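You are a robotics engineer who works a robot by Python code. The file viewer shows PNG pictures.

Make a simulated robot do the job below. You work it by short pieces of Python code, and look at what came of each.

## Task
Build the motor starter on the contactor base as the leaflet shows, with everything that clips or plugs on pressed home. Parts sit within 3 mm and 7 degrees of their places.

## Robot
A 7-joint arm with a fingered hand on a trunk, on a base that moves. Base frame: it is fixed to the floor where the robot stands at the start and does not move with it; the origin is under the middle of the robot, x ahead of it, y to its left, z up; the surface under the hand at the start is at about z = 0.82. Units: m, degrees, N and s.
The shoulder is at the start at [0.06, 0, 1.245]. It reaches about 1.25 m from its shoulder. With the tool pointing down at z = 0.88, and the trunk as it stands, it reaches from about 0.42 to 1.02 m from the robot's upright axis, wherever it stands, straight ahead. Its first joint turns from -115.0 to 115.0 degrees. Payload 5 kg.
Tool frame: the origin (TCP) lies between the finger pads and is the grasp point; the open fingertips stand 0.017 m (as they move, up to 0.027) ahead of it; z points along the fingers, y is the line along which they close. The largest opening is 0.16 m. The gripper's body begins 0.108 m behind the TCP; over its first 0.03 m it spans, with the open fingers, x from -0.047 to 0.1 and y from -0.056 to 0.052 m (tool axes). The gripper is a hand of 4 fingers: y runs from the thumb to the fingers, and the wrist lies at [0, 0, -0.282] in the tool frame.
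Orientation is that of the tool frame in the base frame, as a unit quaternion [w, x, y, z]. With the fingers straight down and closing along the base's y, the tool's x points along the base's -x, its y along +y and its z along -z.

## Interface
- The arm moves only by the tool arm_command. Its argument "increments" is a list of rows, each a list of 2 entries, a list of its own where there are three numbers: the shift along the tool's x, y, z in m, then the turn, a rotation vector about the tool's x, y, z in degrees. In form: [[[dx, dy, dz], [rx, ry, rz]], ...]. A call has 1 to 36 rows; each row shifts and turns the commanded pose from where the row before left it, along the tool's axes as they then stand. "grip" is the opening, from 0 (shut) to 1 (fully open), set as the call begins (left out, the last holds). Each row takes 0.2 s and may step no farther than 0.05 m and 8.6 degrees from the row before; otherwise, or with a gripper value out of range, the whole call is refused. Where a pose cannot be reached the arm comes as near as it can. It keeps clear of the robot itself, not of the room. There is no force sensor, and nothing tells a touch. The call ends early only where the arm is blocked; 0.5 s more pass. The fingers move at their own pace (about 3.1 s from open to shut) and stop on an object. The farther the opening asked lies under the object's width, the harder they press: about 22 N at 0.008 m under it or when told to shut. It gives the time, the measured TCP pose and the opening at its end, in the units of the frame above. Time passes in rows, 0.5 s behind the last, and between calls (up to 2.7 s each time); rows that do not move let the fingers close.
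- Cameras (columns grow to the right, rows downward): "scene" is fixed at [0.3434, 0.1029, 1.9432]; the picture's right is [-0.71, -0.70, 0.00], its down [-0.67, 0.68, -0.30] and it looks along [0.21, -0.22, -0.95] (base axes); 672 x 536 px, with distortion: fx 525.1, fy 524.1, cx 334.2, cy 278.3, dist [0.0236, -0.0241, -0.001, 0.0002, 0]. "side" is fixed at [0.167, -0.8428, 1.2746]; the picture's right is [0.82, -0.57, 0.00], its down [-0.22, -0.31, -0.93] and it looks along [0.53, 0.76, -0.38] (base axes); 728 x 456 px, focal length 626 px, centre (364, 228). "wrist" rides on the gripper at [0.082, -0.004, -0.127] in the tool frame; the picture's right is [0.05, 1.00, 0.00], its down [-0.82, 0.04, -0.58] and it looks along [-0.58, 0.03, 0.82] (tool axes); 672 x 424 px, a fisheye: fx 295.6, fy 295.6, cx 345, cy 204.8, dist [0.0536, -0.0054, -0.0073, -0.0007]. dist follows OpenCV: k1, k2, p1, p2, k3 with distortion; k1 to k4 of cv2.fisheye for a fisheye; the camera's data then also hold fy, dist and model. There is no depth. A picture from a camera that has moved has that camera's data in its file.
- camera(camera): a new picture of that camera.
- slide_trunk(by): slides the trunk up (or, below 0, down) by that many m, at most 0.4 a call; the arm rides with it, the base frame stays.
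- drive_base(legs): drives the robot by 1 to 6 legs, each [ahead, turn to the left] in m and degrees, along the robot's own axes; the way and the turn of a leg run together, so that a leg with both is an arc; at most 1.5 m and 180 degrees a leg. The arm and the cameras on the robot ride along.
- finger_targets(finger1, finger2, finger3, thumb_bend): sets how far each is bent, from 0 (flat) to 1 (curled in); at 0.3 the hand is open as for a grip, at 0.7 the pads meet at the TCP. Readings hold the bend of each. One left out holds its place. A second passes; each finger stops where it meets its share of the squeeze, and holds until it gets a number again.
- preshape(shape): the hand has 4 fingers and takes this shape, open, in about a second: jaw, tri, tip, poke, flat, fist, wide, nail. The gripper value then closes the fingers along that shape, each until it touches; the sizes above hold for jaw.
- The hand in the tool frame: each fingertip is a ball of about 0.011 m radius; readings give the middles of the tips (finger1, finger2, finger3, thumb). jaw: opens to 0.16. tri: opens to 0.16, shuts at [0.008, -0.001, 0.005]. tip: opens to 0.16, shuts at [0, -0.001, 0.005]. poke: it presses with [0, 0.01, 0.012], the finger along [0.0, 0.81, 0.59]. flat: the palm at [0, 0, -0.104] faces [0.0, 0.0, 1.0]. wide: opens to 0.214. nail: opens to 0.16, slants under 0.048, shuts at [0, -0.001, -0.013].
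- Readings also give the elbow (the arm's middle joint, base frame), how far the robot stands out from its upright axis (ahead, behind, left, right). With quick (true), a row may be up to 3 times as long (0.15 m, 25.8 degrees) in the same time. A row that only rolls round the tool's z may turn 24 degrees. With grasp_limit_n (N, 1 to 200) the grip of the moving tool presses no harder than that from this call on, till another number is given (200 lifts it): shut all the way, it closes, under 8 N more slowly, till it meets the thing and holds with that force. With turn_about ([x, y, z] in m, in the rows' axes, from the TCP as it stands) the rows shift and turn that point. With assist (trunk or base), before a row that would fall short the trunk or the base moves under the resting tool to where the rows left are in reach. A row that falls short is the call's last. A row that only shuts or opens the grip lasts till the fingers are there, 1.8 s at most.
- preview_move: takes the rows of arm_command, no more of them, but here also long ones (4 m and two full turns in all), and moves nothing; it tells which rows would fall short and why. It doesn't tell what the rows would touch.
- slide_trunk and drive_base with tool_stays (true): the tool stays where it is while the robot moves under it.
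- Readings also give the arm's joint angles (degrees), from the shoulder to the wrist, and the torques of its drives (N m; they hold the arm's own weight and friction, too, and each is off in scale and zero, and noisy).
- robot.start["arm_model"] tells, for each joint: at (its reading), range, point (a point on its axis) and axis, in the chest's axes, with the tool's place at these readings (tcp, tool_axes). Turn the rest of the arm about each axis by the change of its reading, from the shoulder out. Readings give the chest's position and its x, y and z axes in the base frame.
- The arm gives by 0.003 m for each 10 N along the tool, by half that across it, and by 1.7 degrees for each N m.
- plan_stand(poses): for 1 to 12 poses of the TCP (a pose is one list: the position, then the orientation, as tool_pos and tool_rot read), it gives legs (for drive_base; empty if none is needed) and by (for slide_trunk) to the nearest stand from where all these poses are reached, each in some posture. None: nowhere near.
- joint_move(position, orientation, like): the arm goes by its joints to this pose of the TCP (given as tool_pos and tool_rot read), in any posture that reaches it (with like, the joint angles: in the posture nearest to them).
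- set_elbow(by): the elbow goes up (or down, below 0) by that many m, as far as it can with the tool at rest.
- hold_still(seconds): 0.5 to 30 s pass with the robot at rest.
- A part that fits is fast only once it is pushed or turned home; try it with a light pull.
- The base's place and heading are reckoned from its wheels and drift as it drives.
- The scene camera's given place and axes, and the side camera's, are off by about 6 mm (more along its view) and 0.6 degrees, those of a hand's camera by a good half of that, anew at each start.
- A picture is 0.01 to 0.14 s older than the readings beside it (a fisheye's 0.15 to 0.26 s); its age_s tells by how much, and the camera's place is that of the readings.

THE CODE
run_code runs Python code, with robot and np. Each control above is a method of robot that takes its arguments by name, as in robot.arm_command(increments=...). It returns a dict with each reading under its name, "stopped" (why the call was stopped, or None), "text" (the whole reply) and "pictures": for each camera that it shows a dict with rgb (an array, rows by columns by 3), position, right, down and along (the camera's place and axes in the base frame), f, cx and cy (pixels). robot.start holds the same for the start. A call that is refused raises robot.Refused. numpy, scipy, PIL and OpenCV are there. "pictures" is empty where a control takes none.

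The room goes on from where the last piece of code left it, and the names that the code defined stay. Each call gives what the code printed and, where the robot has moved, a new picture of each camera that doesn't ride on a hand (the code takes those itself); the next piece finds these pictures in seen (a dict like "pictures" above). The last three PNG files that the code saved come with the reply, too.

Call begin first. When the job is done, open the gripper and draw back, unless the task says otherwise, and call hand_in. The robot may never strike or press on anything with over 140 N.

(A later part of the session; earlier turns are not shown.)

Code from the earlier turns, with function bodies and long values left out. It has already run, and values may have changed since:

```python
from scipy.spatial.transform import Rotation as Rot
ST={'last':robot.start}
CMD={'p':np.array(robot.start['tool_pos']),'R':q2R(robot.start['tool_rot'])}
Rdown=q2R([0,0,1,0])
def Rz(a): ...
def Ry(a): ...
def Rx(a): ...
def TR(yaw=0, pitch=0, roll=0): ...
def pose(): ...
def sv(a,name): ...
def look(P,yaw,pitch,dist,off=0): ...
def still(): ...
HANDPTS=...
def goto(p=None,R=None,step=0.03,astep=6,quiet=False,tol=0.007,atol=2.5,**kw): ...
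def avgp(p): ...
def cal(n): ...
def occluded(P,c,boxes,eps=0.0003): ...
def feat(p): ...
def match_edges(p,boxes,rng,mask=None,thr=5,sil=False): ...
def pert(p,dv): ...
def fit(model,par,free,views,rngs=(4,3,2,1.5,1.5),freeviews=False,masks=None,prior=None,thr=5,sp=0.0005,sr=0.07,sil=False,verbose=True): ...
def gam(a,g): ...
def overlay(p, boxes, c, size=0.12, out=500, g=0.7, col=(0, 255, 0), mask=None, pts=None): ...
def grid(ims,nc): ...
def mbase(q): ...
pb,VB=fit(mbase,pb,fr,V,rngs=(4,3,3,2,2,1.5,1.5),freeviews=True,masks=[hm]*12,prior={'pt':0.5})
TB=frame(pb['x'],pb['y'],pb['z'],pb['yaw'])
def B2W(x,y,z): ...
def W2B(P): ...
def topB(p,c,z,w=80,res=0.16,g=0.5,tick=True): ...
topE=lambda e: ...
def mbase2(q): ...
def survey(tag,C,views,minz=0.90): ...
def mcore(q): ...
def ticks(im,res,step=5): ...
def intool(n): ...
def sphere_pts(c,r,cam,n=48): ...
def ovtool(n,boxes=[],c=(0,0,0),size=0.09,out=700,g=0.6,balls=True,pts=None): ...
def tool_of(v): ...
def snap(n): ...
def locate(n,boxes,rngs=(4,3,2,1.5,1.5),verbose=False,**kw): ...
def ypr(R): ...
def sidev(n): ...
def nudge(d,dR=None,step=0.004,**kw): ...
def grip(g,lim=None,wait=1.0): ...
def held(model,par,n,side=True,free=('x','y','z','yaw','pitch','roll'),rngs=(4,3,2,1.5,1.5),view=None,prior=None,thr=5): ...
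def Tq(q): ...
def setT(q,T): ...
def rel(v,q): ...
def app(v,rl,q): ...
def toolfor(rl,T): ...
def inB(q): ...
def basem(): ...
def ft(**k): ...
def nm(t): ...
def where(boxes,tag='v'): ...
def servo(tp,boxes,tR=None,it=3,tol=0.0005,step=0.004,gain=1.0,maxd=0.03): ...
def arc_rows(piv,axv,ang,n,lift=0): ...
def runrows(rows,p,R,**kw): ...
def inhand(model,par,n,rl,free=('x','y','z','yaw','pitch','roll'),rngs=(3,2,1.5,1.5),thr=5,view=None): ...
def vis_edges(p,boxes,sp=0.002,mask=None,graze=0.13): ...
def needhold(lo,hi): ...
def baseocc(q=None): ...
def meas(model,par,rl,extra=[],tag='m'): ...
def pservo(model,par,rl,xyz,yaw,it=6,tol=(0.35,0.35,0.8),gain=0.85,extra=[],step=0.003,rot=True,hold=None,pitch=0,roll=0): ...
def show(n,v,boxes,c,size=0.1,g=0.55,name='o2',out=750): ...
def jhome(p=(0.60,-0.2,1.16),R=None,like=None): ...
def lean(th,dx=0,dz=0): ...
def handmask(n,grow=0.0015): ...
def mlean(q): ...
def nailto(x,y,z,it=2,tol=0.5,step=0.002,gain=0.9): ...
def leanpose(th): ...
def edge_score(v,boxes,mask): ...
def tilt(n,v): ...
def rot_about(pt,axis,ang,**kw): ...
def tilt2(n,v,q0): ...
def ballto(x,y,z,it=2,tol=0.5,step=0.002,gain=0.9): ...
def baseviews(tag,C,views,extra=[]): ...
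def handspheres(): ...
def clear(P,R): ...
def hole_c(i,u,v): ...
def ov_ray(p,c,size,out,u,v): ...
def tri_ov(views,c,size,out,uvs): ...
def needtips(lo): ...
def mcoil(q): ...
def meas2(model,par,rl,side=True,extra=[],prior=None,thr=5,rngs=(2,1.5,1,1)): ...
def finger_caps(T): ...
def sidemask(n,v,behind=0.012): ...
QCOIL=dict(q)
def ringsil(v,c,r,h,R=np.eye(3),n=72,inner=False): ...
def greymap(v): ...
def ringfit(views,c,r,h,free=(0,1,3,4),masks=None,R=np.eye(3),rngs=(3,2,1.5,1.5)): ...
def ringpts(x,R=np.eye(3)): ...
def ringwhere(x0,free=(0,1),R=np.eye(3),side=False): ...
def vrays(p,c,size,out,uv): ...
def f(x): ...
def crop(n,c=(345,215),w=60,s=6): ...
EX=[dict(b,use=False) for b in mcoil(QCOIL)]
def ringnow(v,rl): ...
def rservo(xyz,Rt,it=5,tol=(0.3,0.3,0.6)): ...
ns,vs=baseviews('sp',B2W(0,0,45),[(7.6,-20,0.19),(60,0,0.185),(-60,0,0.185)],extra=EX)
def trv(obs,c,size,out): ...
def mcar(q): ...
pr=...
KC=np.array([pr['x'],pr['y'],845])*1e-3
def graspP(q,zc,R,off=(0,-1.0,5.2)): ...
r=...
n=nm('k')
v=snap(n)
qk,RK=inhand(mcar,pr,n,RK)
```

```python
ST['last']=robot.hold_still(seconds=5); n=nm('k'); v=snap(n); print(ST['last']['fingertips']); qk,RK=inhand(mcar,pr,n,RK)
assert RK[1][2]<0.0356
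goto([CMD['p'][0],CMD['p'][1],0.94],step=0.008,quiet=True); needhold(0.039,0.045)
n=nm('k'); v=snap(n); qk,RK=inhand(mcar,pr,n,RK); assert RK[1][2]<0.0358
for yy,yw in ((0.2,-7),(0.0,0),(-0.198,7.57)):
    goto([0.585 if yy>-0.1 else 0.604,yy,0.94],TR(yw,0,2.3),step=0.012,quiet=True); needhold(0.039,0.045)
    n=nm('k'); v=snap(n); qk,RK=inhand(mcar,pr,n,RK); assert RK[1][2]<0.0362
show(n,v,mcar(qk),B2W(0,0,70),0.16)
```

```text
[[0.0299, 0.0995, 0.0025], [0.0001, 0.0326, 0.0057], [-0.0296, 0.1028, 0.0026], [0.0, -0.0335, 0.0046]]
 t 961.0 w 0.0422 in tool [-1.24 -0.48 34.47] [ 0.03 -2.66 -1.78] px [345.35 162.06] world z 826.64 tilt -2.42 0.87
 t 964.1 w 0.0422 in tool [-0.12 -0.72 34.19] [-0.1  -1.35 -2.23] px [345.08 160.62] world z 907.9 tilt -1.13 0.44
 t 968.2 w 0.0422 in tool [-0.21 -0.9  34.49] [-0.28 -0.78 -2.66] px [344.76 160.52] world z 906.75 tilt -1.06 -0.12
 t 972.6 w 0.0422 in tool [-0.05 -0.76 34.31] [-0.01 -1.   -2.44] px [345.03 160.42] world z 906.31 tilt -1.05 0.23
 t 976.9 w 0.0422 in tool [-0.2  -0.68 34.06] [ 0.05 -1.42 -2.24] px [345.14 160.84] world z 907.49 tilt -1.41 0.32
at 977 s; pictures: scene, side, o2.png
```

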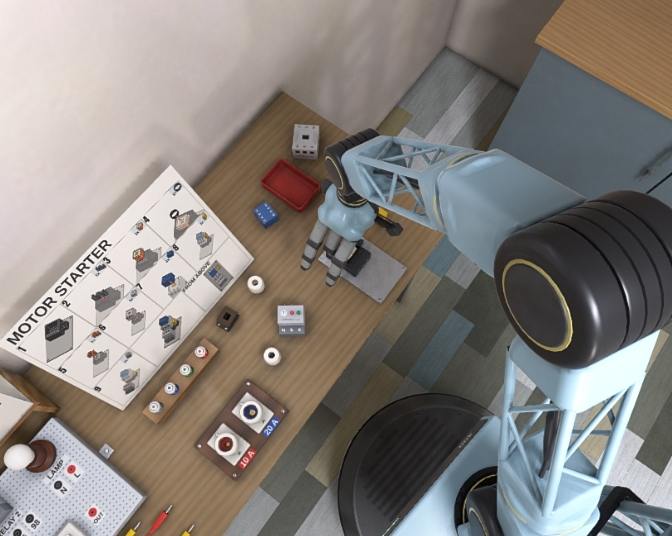

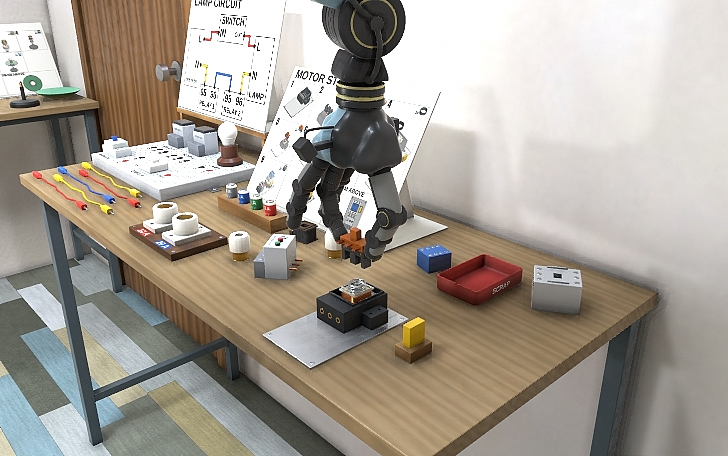

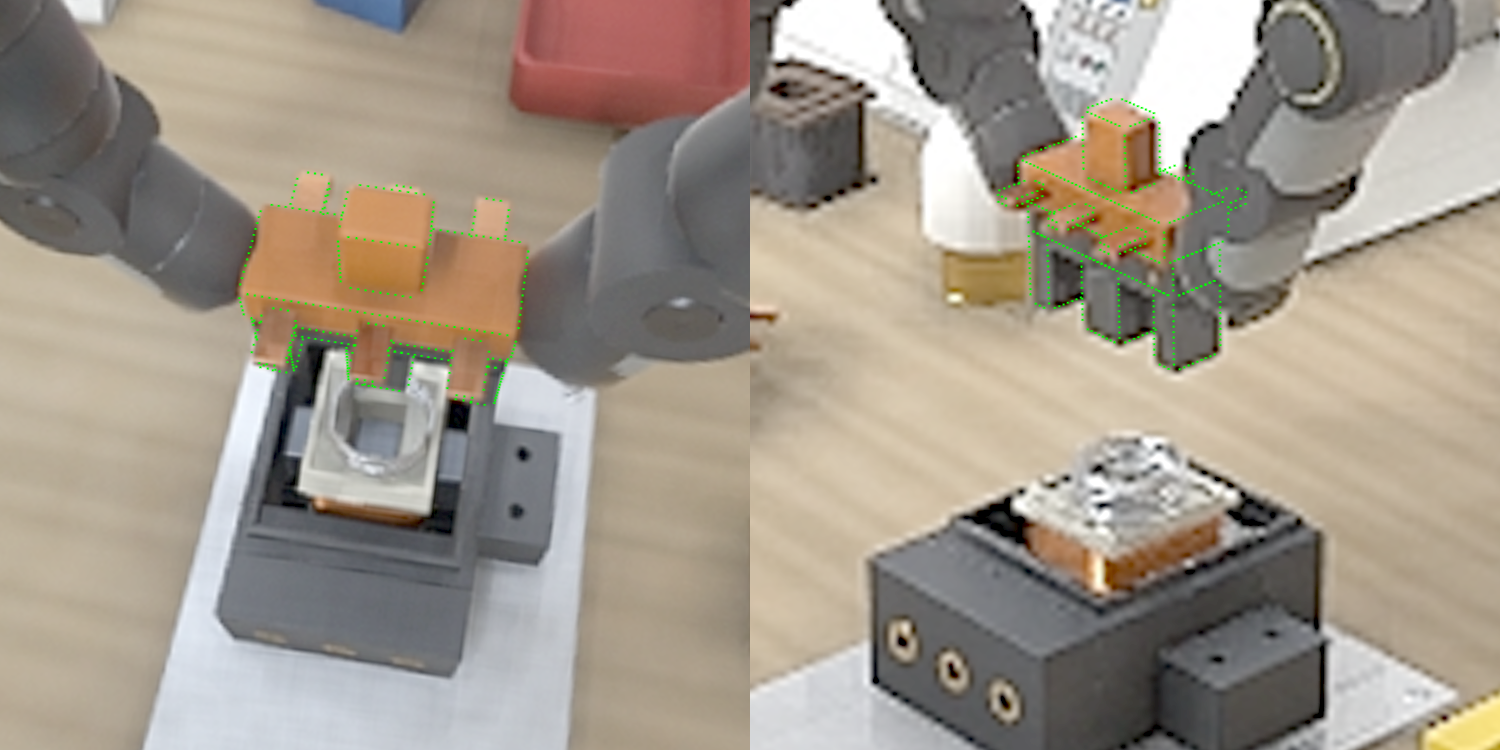

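```python
occ=[dict(b,use=False) for b in mbase(pb)]
q2,_=fit(lambda q:mcoil(q)+occ,QCOIL,['x','y','yaw'],vs,rngs=(2,1.5,1,1),masks=[handmask(k) for k in ns]); print(inB(q2),inB(QCOIL))
n,v,q=pservo(mcar,pr,RK,(0.1,-0.3,56),0.2,it=3,tol=(0.6,0.6,1.0),extra=EX,hold=(0.039,0.045))
n,v,qk,RK=meas2(mcar,pr,RK,extra=EX)
show(n,v,mcar(qk)+mbase(pb)+mcoil(q2),B2W(0,0,60),0.09)
```

```text
n 234 med|r| 0.26 x=604.38(0.05) y=-198.16(0.06) yaw=7.92(0.26)
(array([ 0.12, -0.27, 13.18]), array([ 0.35, -0.19,  0.08])) (array([ 0.36, -0.37, 13.18]), array([ 0.38, -0.19,  0.08]))
 part in base frame [-2.34 -2.32 83.21] [-0.03 -1.39  0.32] w 0.0422
 part in base frame [ 1.74  0.54 54.01] [ 0.46 -0.3  -0.01] w 0.0422
 part in base frame [ 0.24 -0.59 56.74] [ 0.48 -0.26 -0.04] w 0.0422
 part in base frame [ 0.3  -0.64 56.73] [ 0.48 -0.26 -0.05] w 0.0422
   fit [ 1.26 -0.41 55.68] [ 0.26 -1.02  0.07] in tool [-1.18 -0.5  35.09] [-0.14 -2.18 -2.12]
at 982 s; pictures: scene, side, o2.png
```

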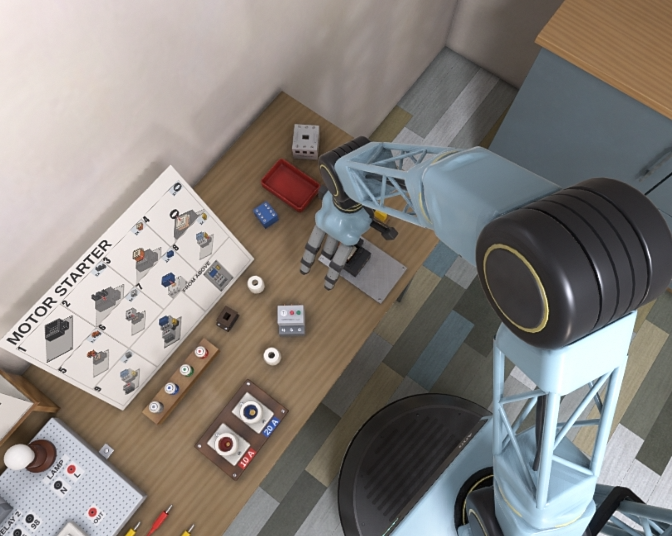

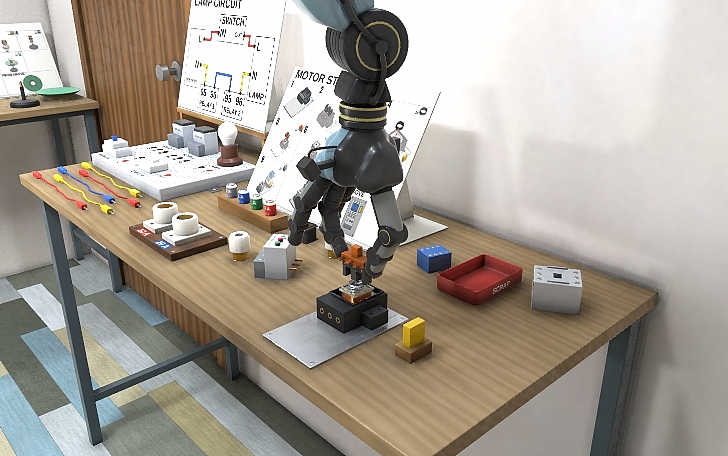

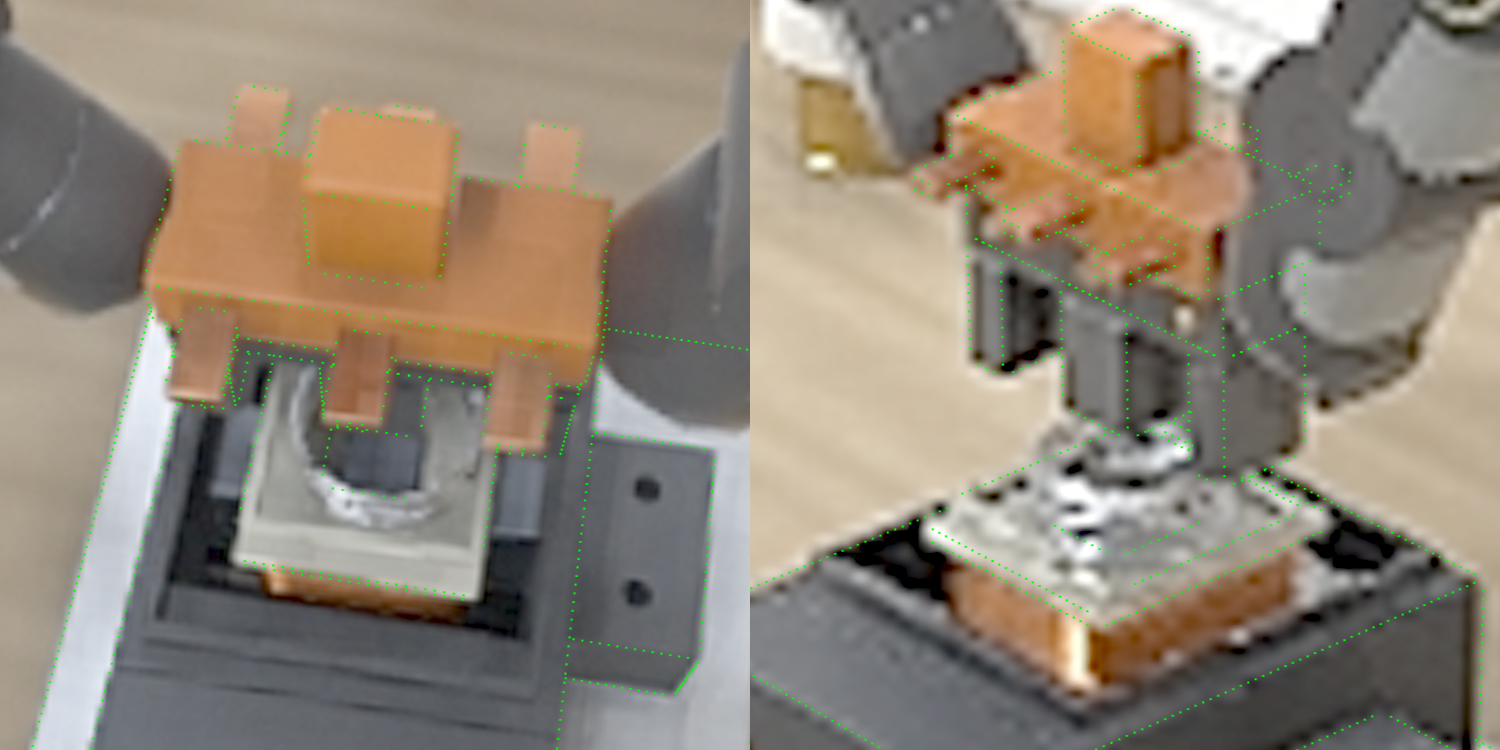

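```python
RK=(Rdown@Rz(-0.05)@Ry(-1.7)@Rx(-2.2),np.array([-0.7,-0.6,34.6])*1e-3)
print(Rot.from_matrix(Rdown@RK[0]).as_euler('ZYX',degrees=True))
n,v,q=pservo(mcar,pr,RK,(0.1,-0.3,55),0.3,it=1,tol=(0.5,0.5,1.5),extra=EX,hold=(0.039,0.045),rot=False)
nudge([0,0,-0.005],step=0.001,quiet=True)
n,v,q=pservo(mcar,pr,RK,(0.1,-0.3,45),0.3,it=5,tol=(0.35,0.3,1.0),extra=EX,hold=(0.039,0.045),rot=False,step=0.001)
n,v,qk,r2=meas2(mcar,pr,RK,extra=EX)
show(n,v,mcar(q)+mbase(pb)+mcoil(q2),B2W(0,0,55),0.08)
```

```text
[-0.05 -1.7  -2.2 ]
 part in base frame [ 0.77 -0.5  56.17] [ 0.37 -0.54 -0.  ] w 0.0422
 part in base frame [ 0.81 -0.55 55.7 ] [ 0.36 -0.57  0.  ] w 0.0422
 part in base frame [-0.46 -0.74 49.7 ] [ 0.36 -0.58 -0.04] w 0.0422
 part in base frame [-0.41  0.26 45.31] [ 0.39 -0.55 -0.03] w 0.0422
 part in base frame [-0.56  0.1  45.14] [ 0.38 -0.55 -0.03] w 0.0422
 part in base frame [ 0.17 -0.87 46.01] [ 0.38 -0.6   0.05] w 0.0422
 part in base frame [ 0.94 -0.02 44.69] [ 0.34 -0.55  0.01] w 0.0422
 part in base frame [ 0.87  0.08 44.67] [ 0.35 -0.56  0.  ] w 0.0422
 part in base frame [ 0.89  0.06 44.66] [ 0.35 -0.55  0.01] w 0.0422
   fit [ 0.66 -0.05 44.61] [ 0.07 -0.29 -0.18] in tool [-0.48 -0.71 34.65] [-0.33 -1.45 -2.38]
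at 991 s; pictures: scene, side, o2.png
```

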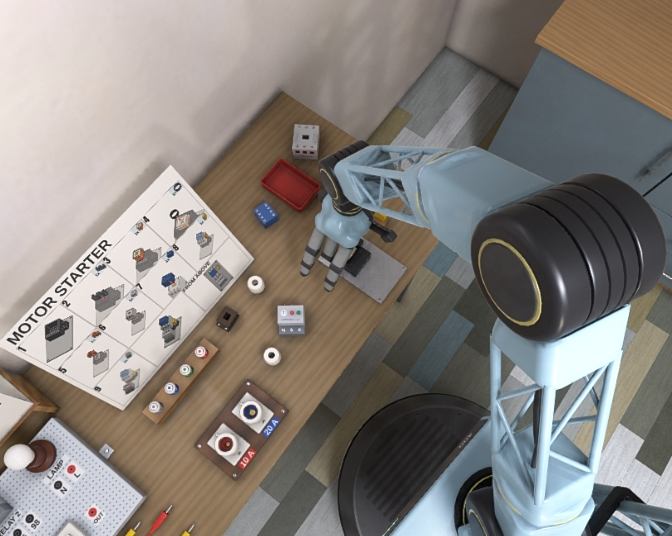

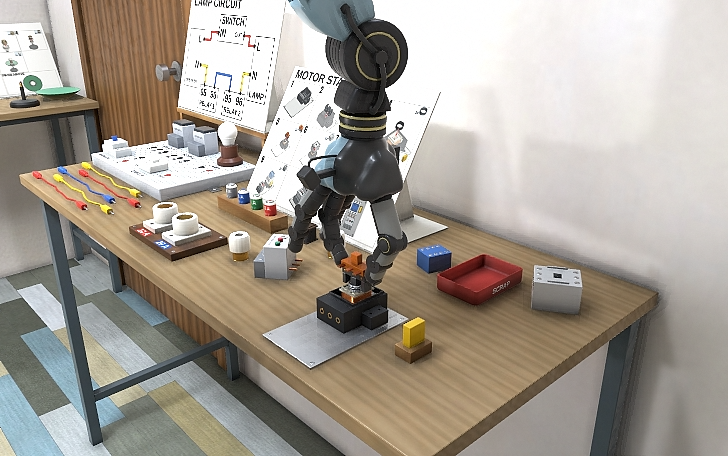

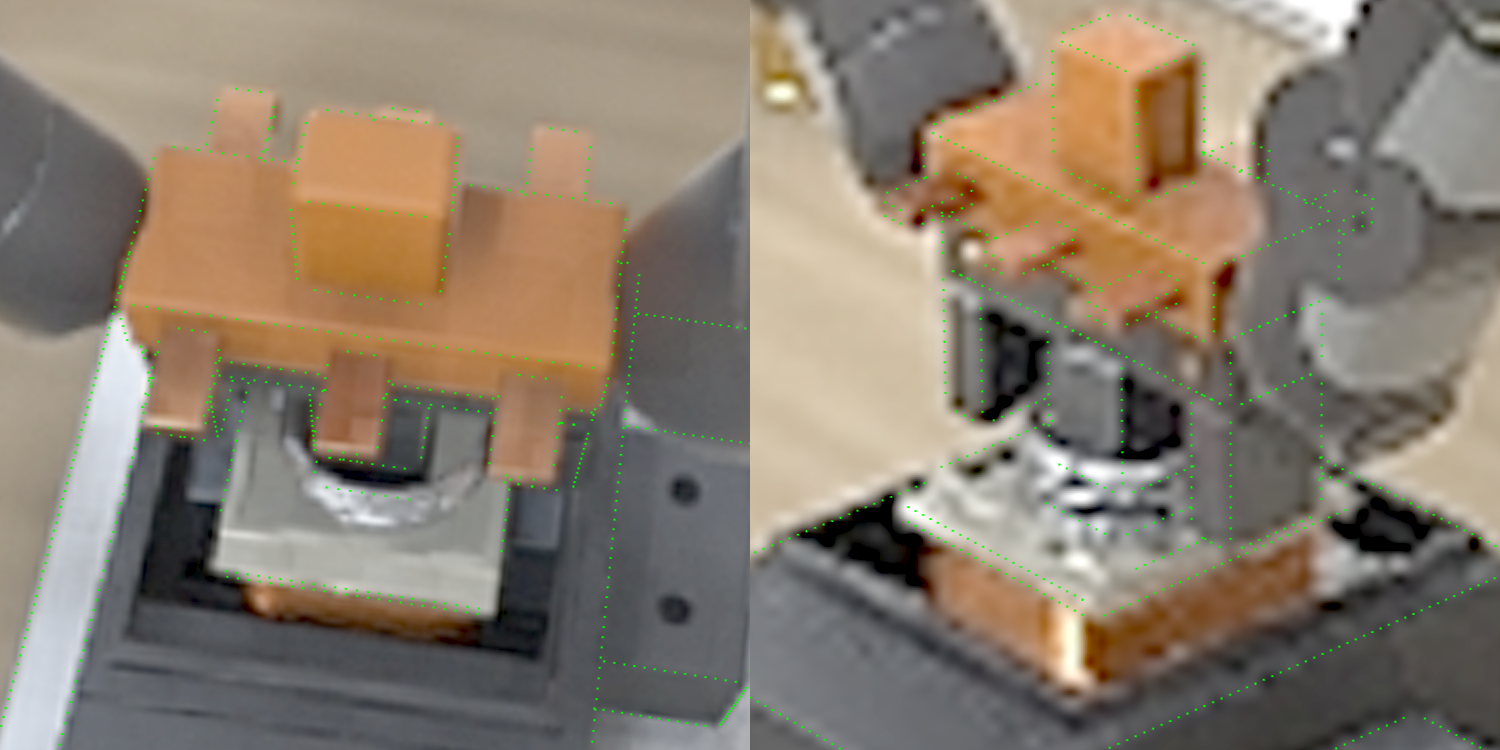

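```python
RK=(Rdown@Rz(-0.15)@Ry(-1.6)@Rx(-2.25),np.array([-0.6,-0.65,34.6])*1e-3)
def descend(model,par,rl,xy,zend,dz=1.2,gain=0.6,extra=[],hold=None,nmax=14,lag=2.5):
    z0=None
    for i in range(nmax):
        n,v,q=meas(model,par,rl,extra)
        if hold: needhold(*hold)
        p,_=inB(q)
        if z0 is None: z0=p[2]; c0=CMD['p'][2]
        if p[2]<zend+0.4: break
        if (p[2]-z0)-(CMD['p'][2]-c0)*1e3>lag: print('lagging'); break
        d=np.r_[np.clip((np.array(xy)-p[:2])*gain,-0.8,0.8),-min(dz,p[2]-zend+0.2)]
        nudge(TB[0]@d*1e-3,step=0.001,quiet=True)
    return n,v,q
nudge([0,0,0.007],step=0.002,quiet=True); nudge([0,0,-0.002],step=0.001,quiet=True)
n,v,q=descend(mcar,pr,RK,(0.1,-0.3),43.2,extra=EX,hold=(0.039,0.045))
```

```text
part in base frame [-0.18  0.12 48.41] [ 0.26 -0.45 -0.  ] w 0.0422
 part in base frame [ 0.4  -0.21 47.87] [ 0.31 -0.46 -0.03] w 0.0422
 part in base frame [ 0.38 -0.21 47.89] [ 0.31 -0.46 -0.03] w 0.0422
 part in base frame [-0.23  0.58 46.31] [ 0.3  -0.47 -0.04] w 0.0422
 part in base frame [ 0.93 -0.57 44.55] [ 0.27 -0.42 -0.06] w 0.0422
 part in base frame [ 1.04 -0.59 44.04] [ 0.28 -0.41 -0.05] w 0.0422
 part in base frame [ 0.78 -0.36 42.43] [ 0.3  -0.46 -0.02] w 0.0422
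at 1000 s; pictures: scene, side
```

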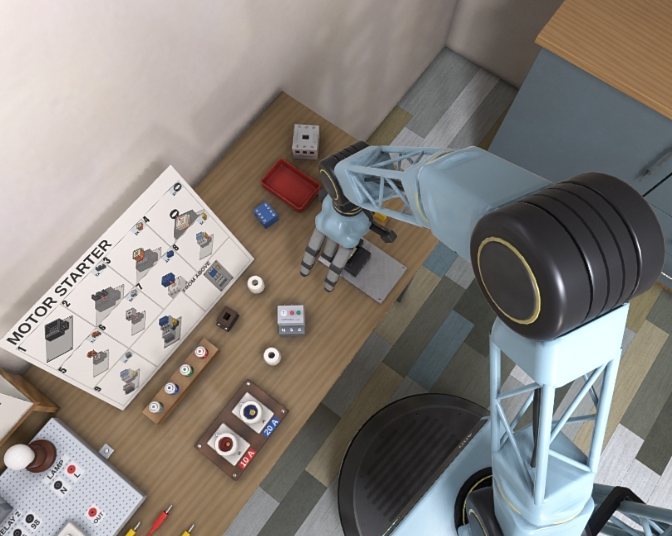

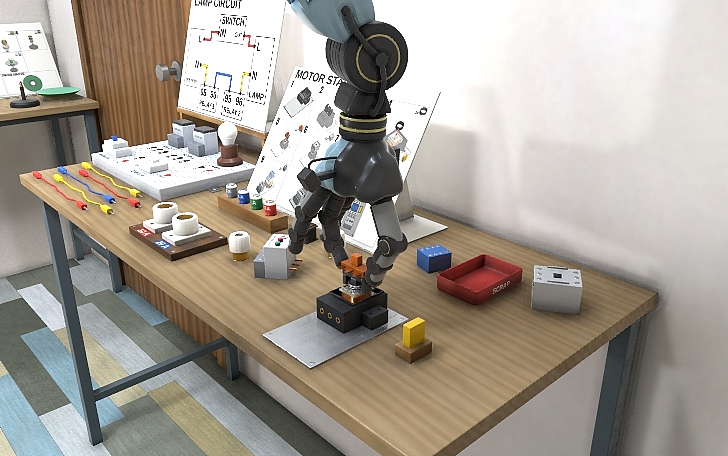

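```python
n,v,q=descend(mcar,pr,RK,(0.1,-0.3),38.5,extra=EX,hold=(0.039,0.045),nmax=5,lag=2)
n,v,qk,r2=meas2(mcar,pr,RK,extra=EX); print(ST['last']['fingertips'])
show(n,v,mcar(q)+mbase(pb)+mcoil(q2),B2W(0,0,55),0.08)
```

```text
part in base frame [ 0.78 -0.32 42.49] [ 0.3  -0.46 -0.03] w 0.0422
 part in base frame [-0.7  -0.11 40.79] [ 0.27 -0.46 -0.04] w 0.0422
 part in base frame [-0.42 -0.26 39.94] [ 0.27 -0.48 -0.01] w 0.0422
 part in base frame [-0.34 -0.26 38.49] [ 0.24 -0.46 -0.03] w 0.0422
 part in base frame [-0.35 -0.26 38.52] [ 0.24 -0.46 -0.03] w 0.0422
   fit [-0.76 -0.71 37.99] [ 0.15  0.62 -1.03] in tool [-0.2  -1.12 35.12] [-0.28 -0.53 -3.25]
[[0.0299, 0.0995, 0.0025], [0.0001, 0.0326, 0.0057], [-0.0296, 0.1028, 0.0026], [0.0, -0.0335, 0.0046]]
at 1005 s; pictures: scene, side, o2.png
```

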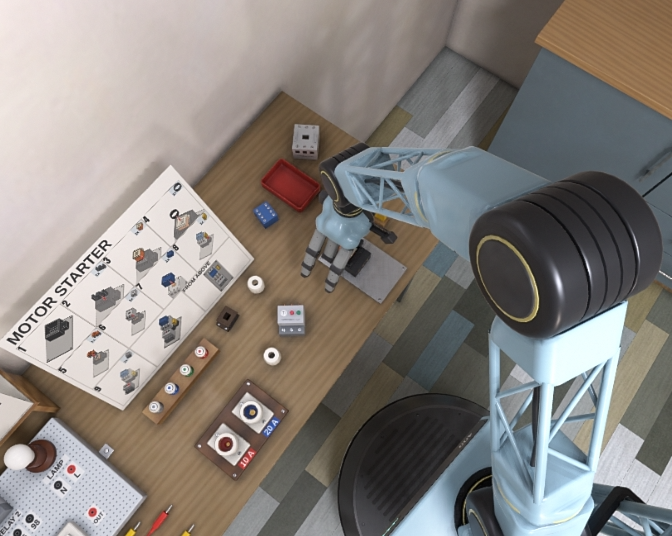

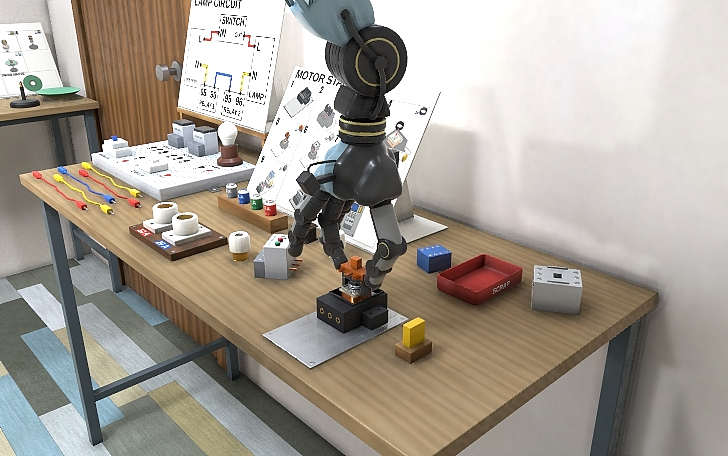

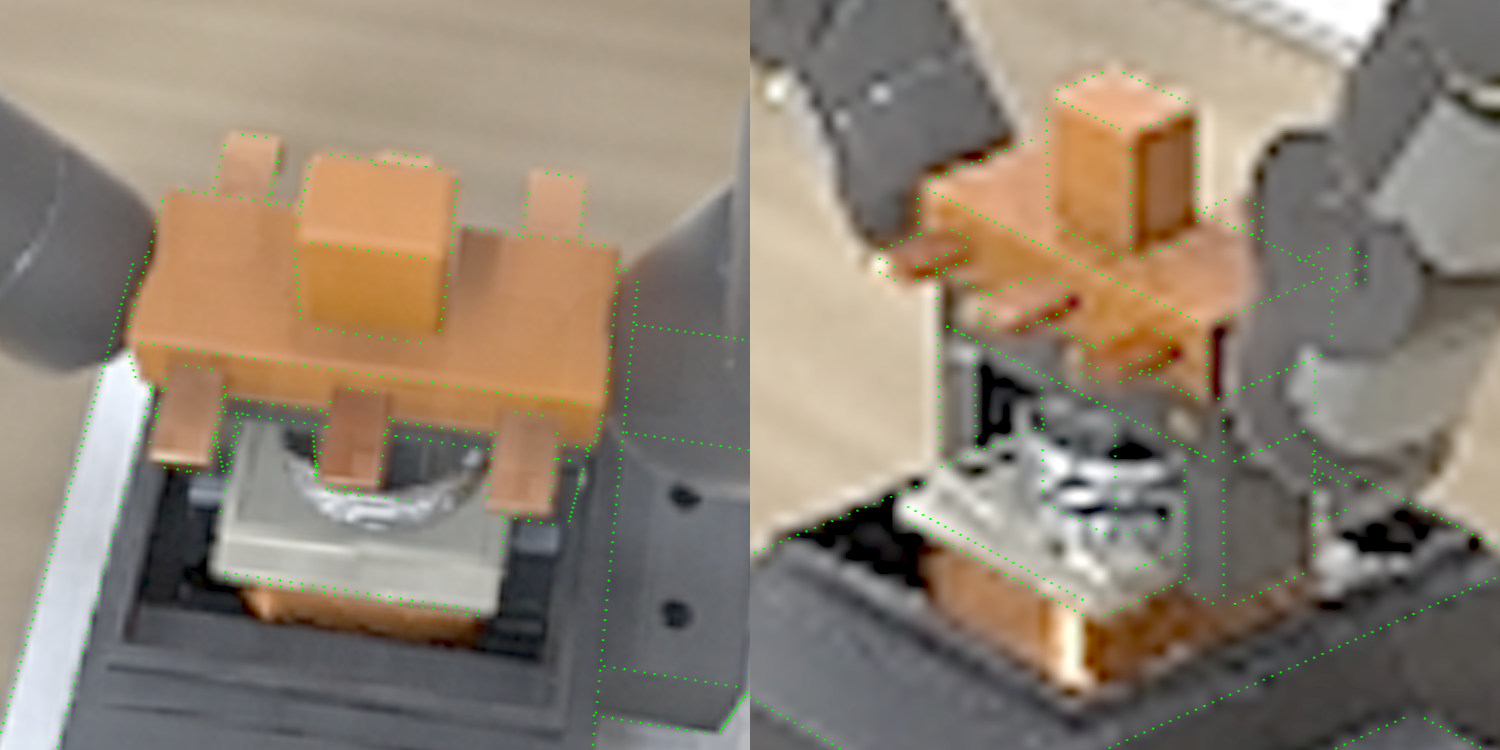

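```python
n,v,q=descend(mcar,pr,RK,(0.1,-0.1),33.0,extra=EX,hold=(0.039,0.045),nmax=8,lag=1.8)
n,v,qk,r2=meas2(mcar,pr,RK,extra=EX); print(ST['last']['fingertips'])
show(n,v,mcar(q)+mbase(pb)+mcoil(q2),B2W(0,0,55),0.08)
```

```text
part in base frame [-0.35 -0.26 38.52] [ 0.24 -0.46 -0.03] w 0.0422
 part in base frame [ 0.56 -0.5  37.64] [ 0.27 -0.45  0.01] w 0.0422
 part in base frame [-0.    0.23 37.12] [ 0.26 -0.45 -0.04] w 0.0422
 part in base frame [-0.69 -0.44 35.65] [ 0.27 -0.42 -0.05] w 0.0422
 part in base frame [-0.6  -0.46 35.09] [ 0.23 -0.48 -0.04] w 0.0422
 part in base frame [ 0.07 -0.28 34.76] [ 0.22 -0.45  0.04] w 0.0416
lagging
 part in base frame [ 0.11 -0.24 34.88] [ 0.23 -0.45  0.04] w 0.0416
   fit [-0.5  -0.   35.12] [ 0.66  1.04 -0.4 ] in tool [ 0.01 -0.4  34.38] [ 0.22 -0.1  -2.7 ]
[[0.0305, 0.0981, 0.0026], [-0.0003, 0.0325, 0.0077], [-0.0302, 0.0991, 0.0033], [0.0, -0.0335, 0.0046]]
at 1011 s; pictures: scene, side, o2.png
```

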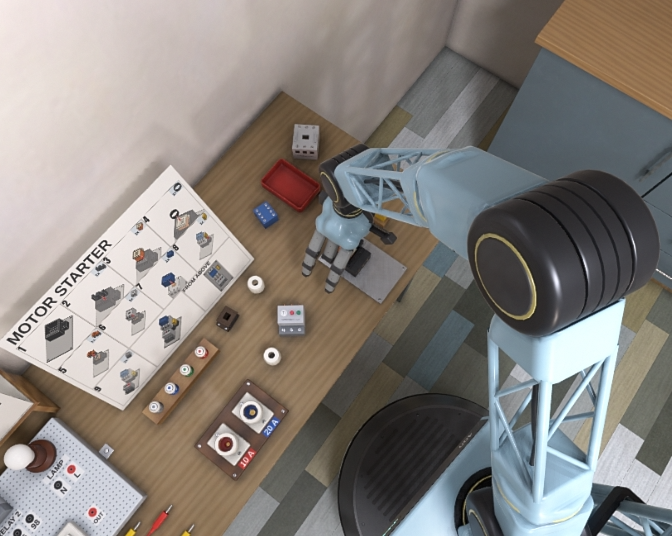

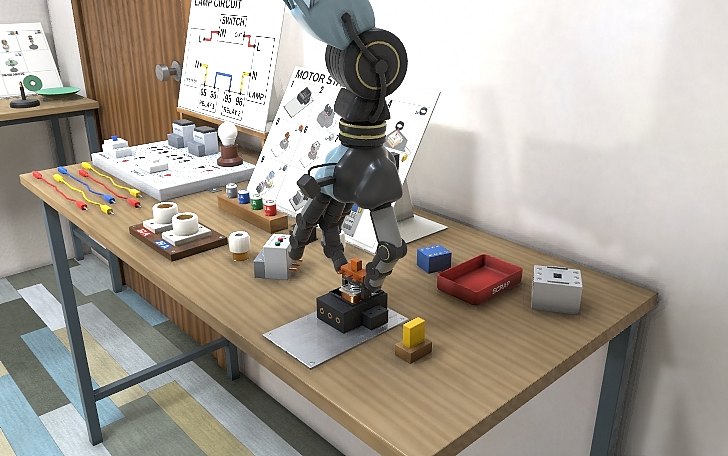

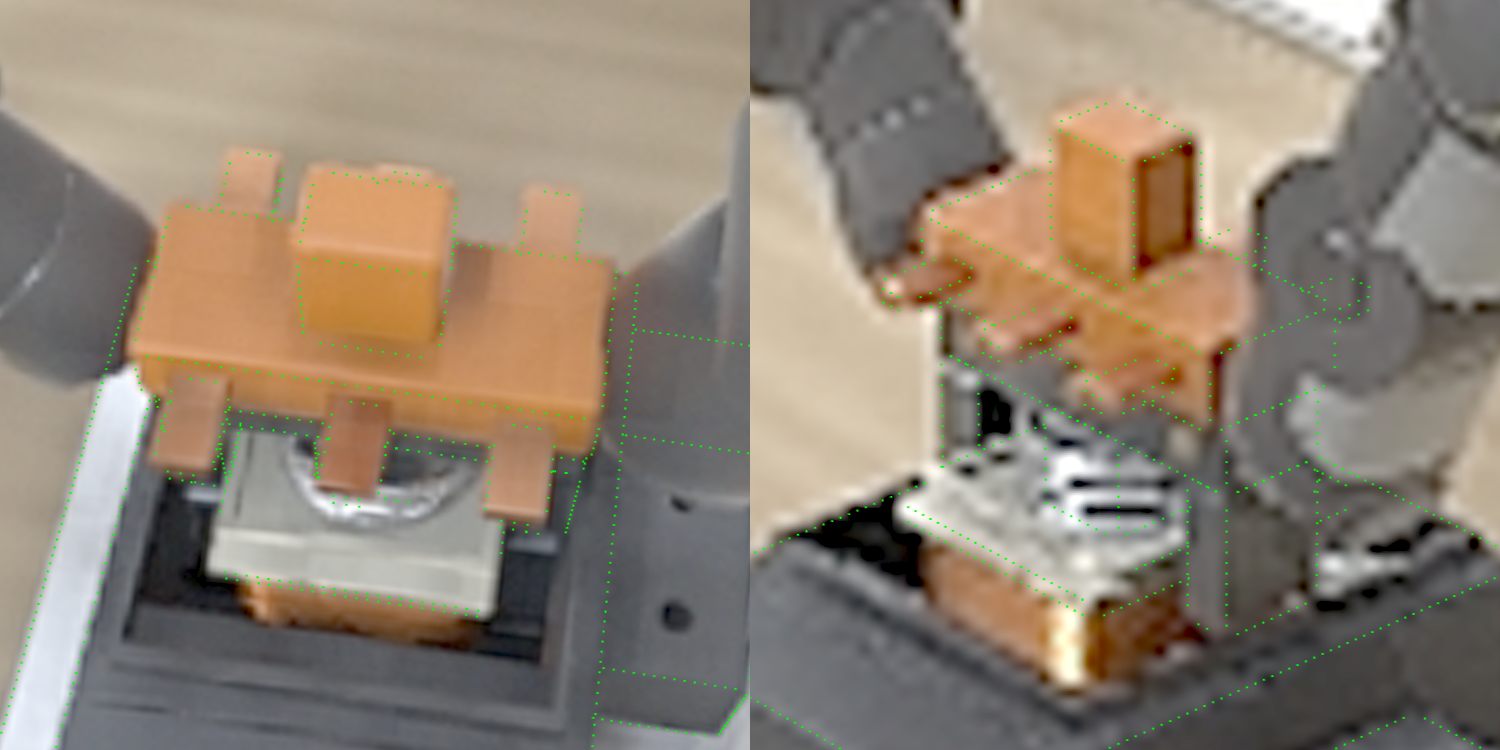

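```python
nudge([0,0,0.0008],quiet=True)
grip(0.36,wait=2.0)
n,v,P,R=where(mbase(pb)+EX+[dict(b,use=False) for b in mcar(qk)])
qk2,_=fit(lambda q:mcar(q)+occ,qk,['x','y','z','yaw','pitch','roll'],[v,sidev(n)],rngs=(2,1.5,1,1),masks=[handmask(n),sidemask(n,v)],prior=dict(pitch=3,roll=3,yaw=3)); print(inB(qk2))
nudge([0,0,0.045],step=0.005,quiet=True); grip(0.9,wait=1)
EX2=EX+[dict(b,use=False) for b in mcar(qk2)]
ns,vs=baseviews('kc',B2W(0,0,60),[(7.6,-20,0.20),(60,0,0.195),(-60,0,0.195),(7.6,20,0.19)],extra=EX2)
qk2,_=fit(lambda q:mcar(q)+occ+EX,qk2,['x','y','z','yaw','pitch','roll'],vs+[sidev(ns[-1])],rngs=(2,1.5,1,1),masks=[handmask(k) for k in ns]+[None],prior=dict(pitch=3,roll=3,yaw=3)); print(inB(qk2))
c=B2W(0,0,55)
sv(grid([overlay(v,mcar(qk2)+occ+EX,c,0.09,500,g=0.6) for v in vs+[sidev(ns[-1])]]+[overlay(sidev(ns[-1]),[],c,0.09,500,g=0.6)],3),'o2')
```

```text
grip 0.36 w 0.0568 tips [[-0.0002, 0.0395, 0.0075], [0.0001, -0.0405, 0.0043]]
n 330 med|r| 0.25 x=603.64(0.15) y=-198.02(0.14) z=859.89(0.14) yaw=8.37(0.20) pitch=0.68(0.27) roll=0.05(0.25)
(array([-0.6 , -0.03, 35.41]), array([0.81, 0.68, 0.05]))
grip 0.9 w 0.143 tips [[0.0005, 0.081, 0.0052], [-0.0002, -0.0853, 0.0037]]
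n 814 med|r| 0.29 x=603.89(0.09) y=-198.16(0.09) z=860.12(0.06) yaw=7.91(0.12) pitch=0.25(0.17) roll=-0.23(0.16)
(array([-0.36, -0.2 , 35.63]), array([ 0.35,  0.25, -0.23]))
at 1032 s; pictures: scene, side, o2.png
```

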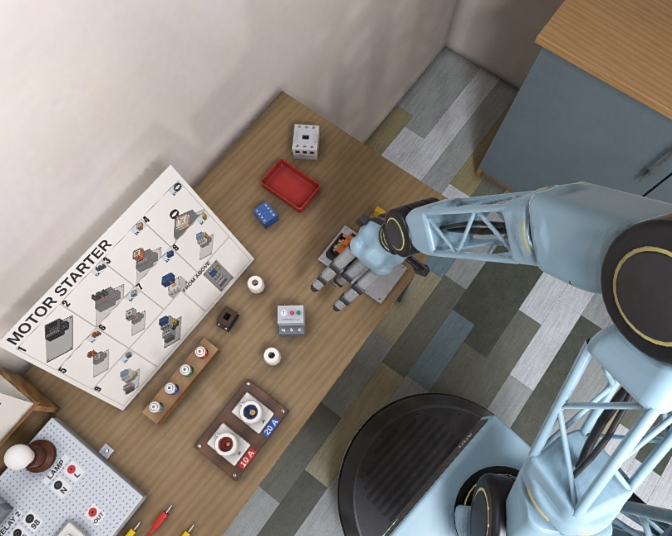

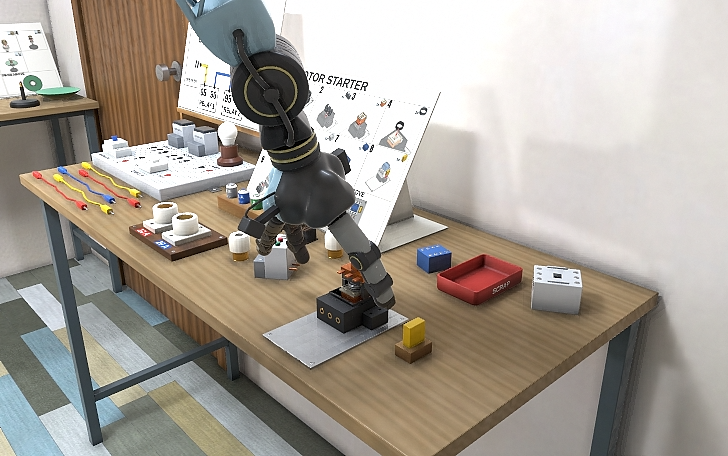

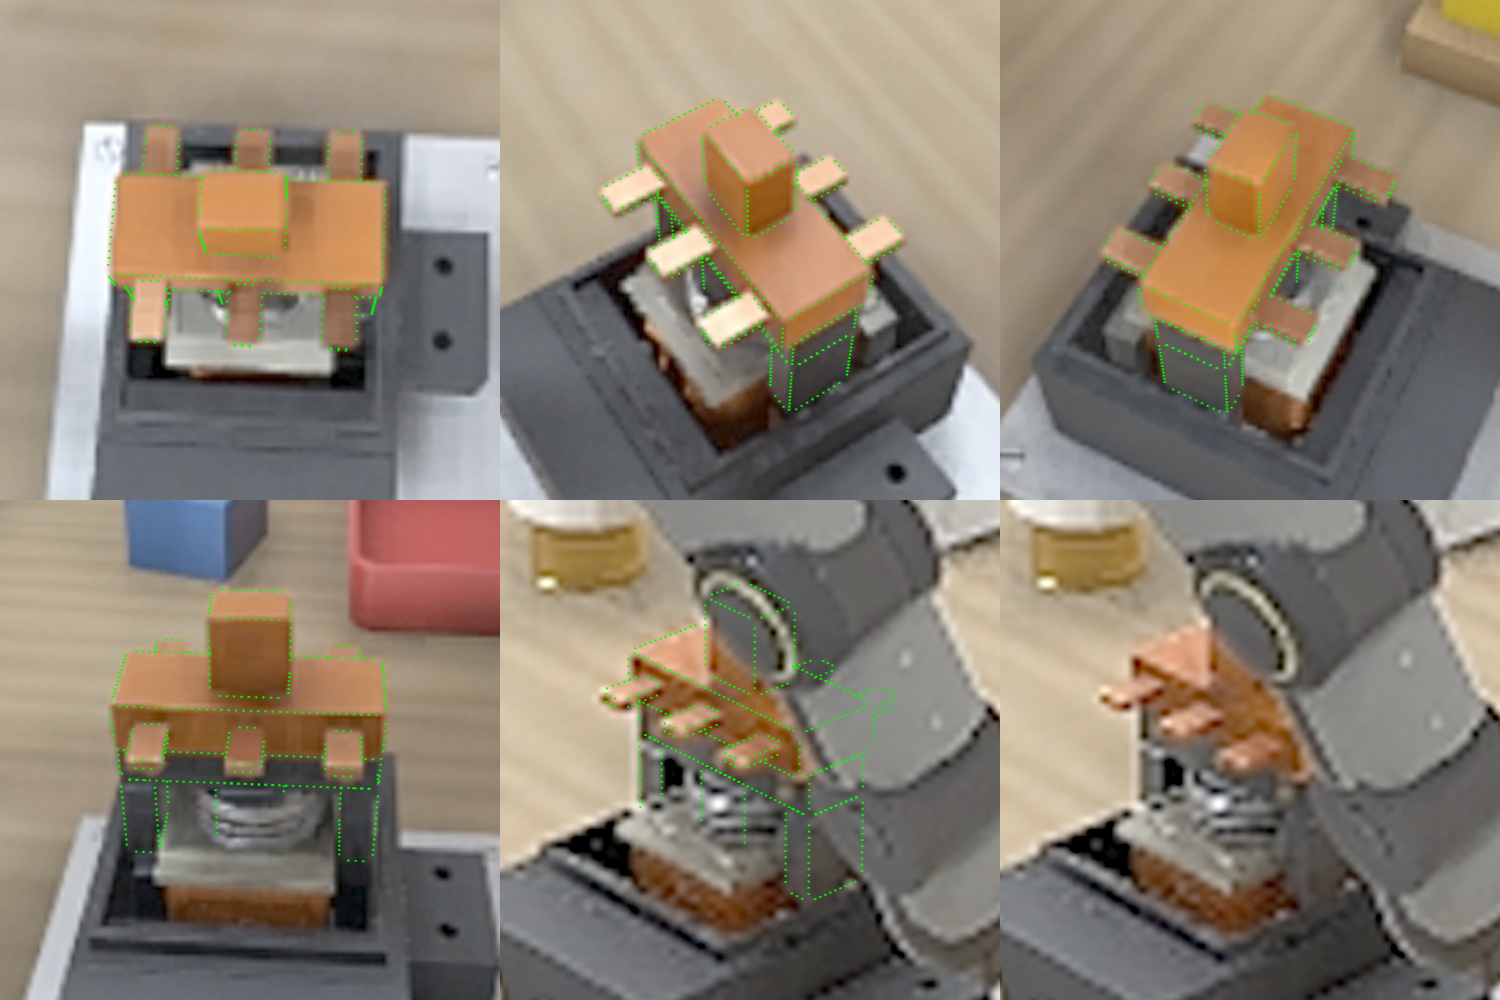

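```python
QCAR=qk2; QCOIL=q2
print('thumb',pose()[0]+pose()[1]@np.array(ST['last']['fingertips'])[3])
goto(CMD['p']+[0,0,0.08],quiet=True)
xr=np.r_[B2W(-0.2,-1.4,40.5)*1e3,11.7,12]
c=B2W(0,0,47)
sv(grid([overlay(vs[3],[],c,0.06,750,g=0.5),overlay(vs[3],[],c,0.06,750,g=0.5,pts=ringpts(xr))],2),'o2')
```

```text
thumb [ 0.5828 -0.291   0.8985]
at 1033 s; pictures: scene, side, o2.png
```

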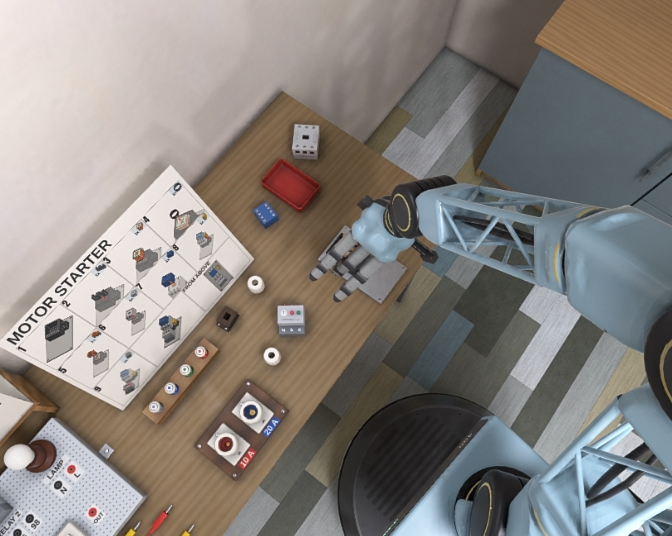

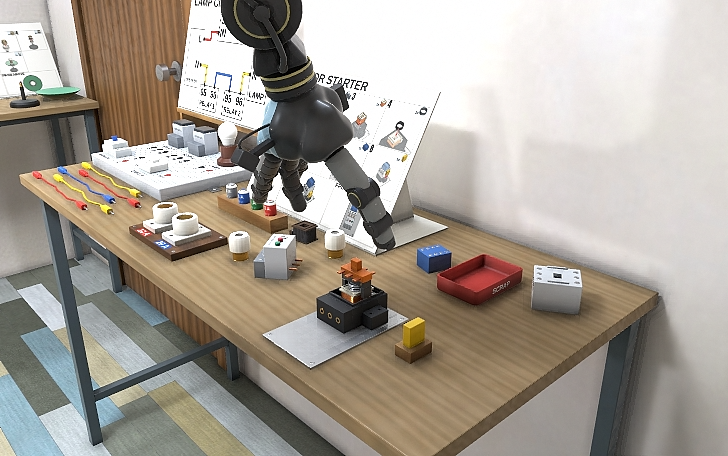

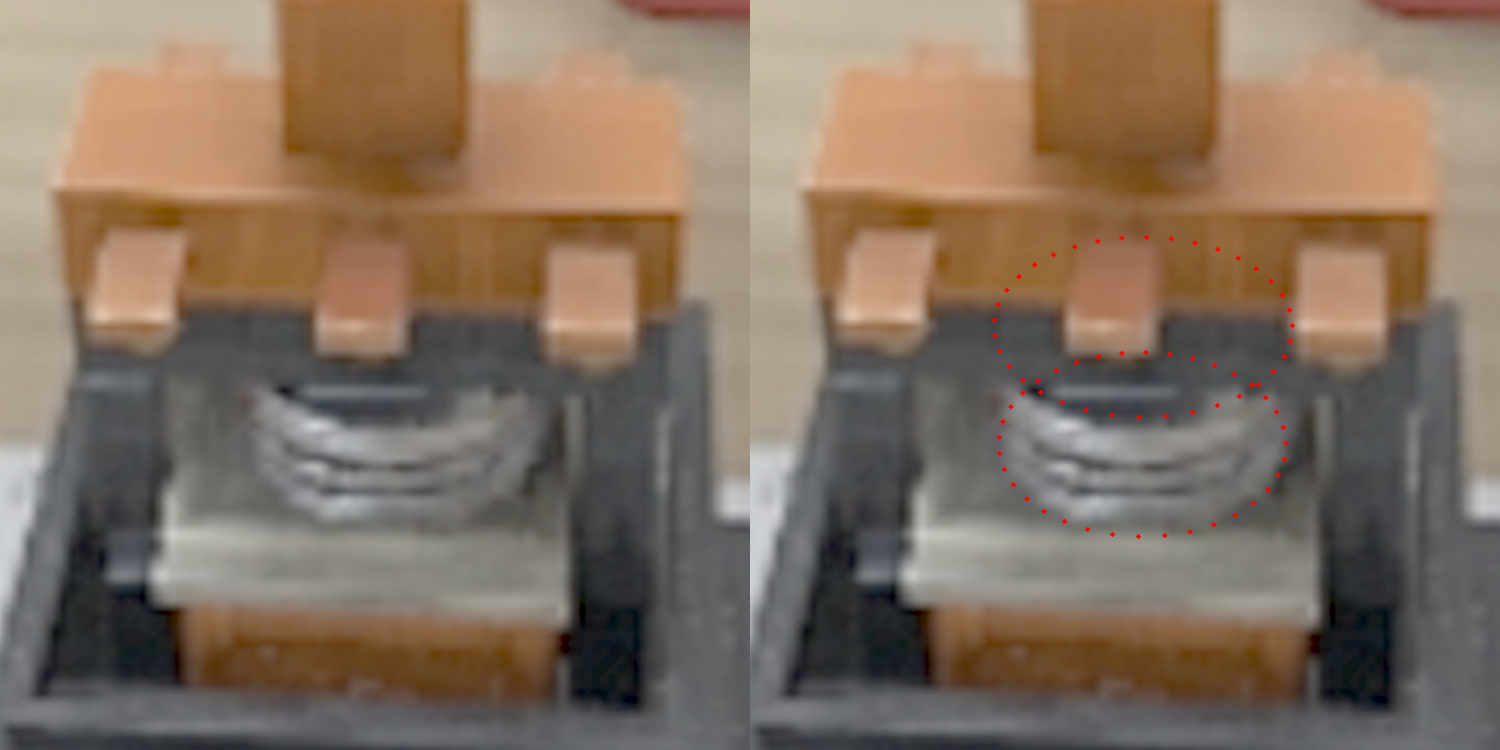

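```python
C=np.array([0.85,-0.35,0.845])
views=[(10,0,0.21),(50,10,0.21),(75,0,0.21),(10,-22,0.22),(-40,15,0.21),(-85,0,0.21),(-120,0,0.21)]
for y,pt,d in views:
    P,R=look(C,y,pt,d); print(y,pt,P,clear(P,R),(HANDPTS@R.T+P)[:,2].min())
goto([0.72,-0.28,1.0],TR(10,0),quiet=True)
HN=survey('h',C,views[:1],minz=0.895); sv(overlay(cal(HN[0]),[],C,0.25,900),'o2')
```

```text
10 0 [ 0.8118 -0.359   0.8894] (np.float64(0.166), np.float64(0.124)) 0.8723708571617755
50 10 [ 0.822  -0.3869  0.8819] (np.float64(0.219), np.float64(0.124)) 0.8564632648909577
75 0 [ 0.842  -0.3885  0.8894] (np.float64(0.261), np.float64(0.084)) 0.8723708571617755
10 -22 [ 0.8287 -0.3564  0.9106] (np.float64(0.165), np.float64(0.011)) 0.8760656914510333
-40 15 [ 0.8107 -0.32    0.8777] (np.float64(0.144), np.float64(0.077)) 0.8483480563693301
-85 0 [ 0.8443 -0.3111  0.8894] (np.float64(0.147), np.float64(0.025)) 0.8723708571617755
-120 0 [ 0.8676 -0.3149  0.8894] (np.float64(0.168), np.float64(0.011)) 0.8723708571617755
at 1036 s; pictures: scene, side, o2.png
```

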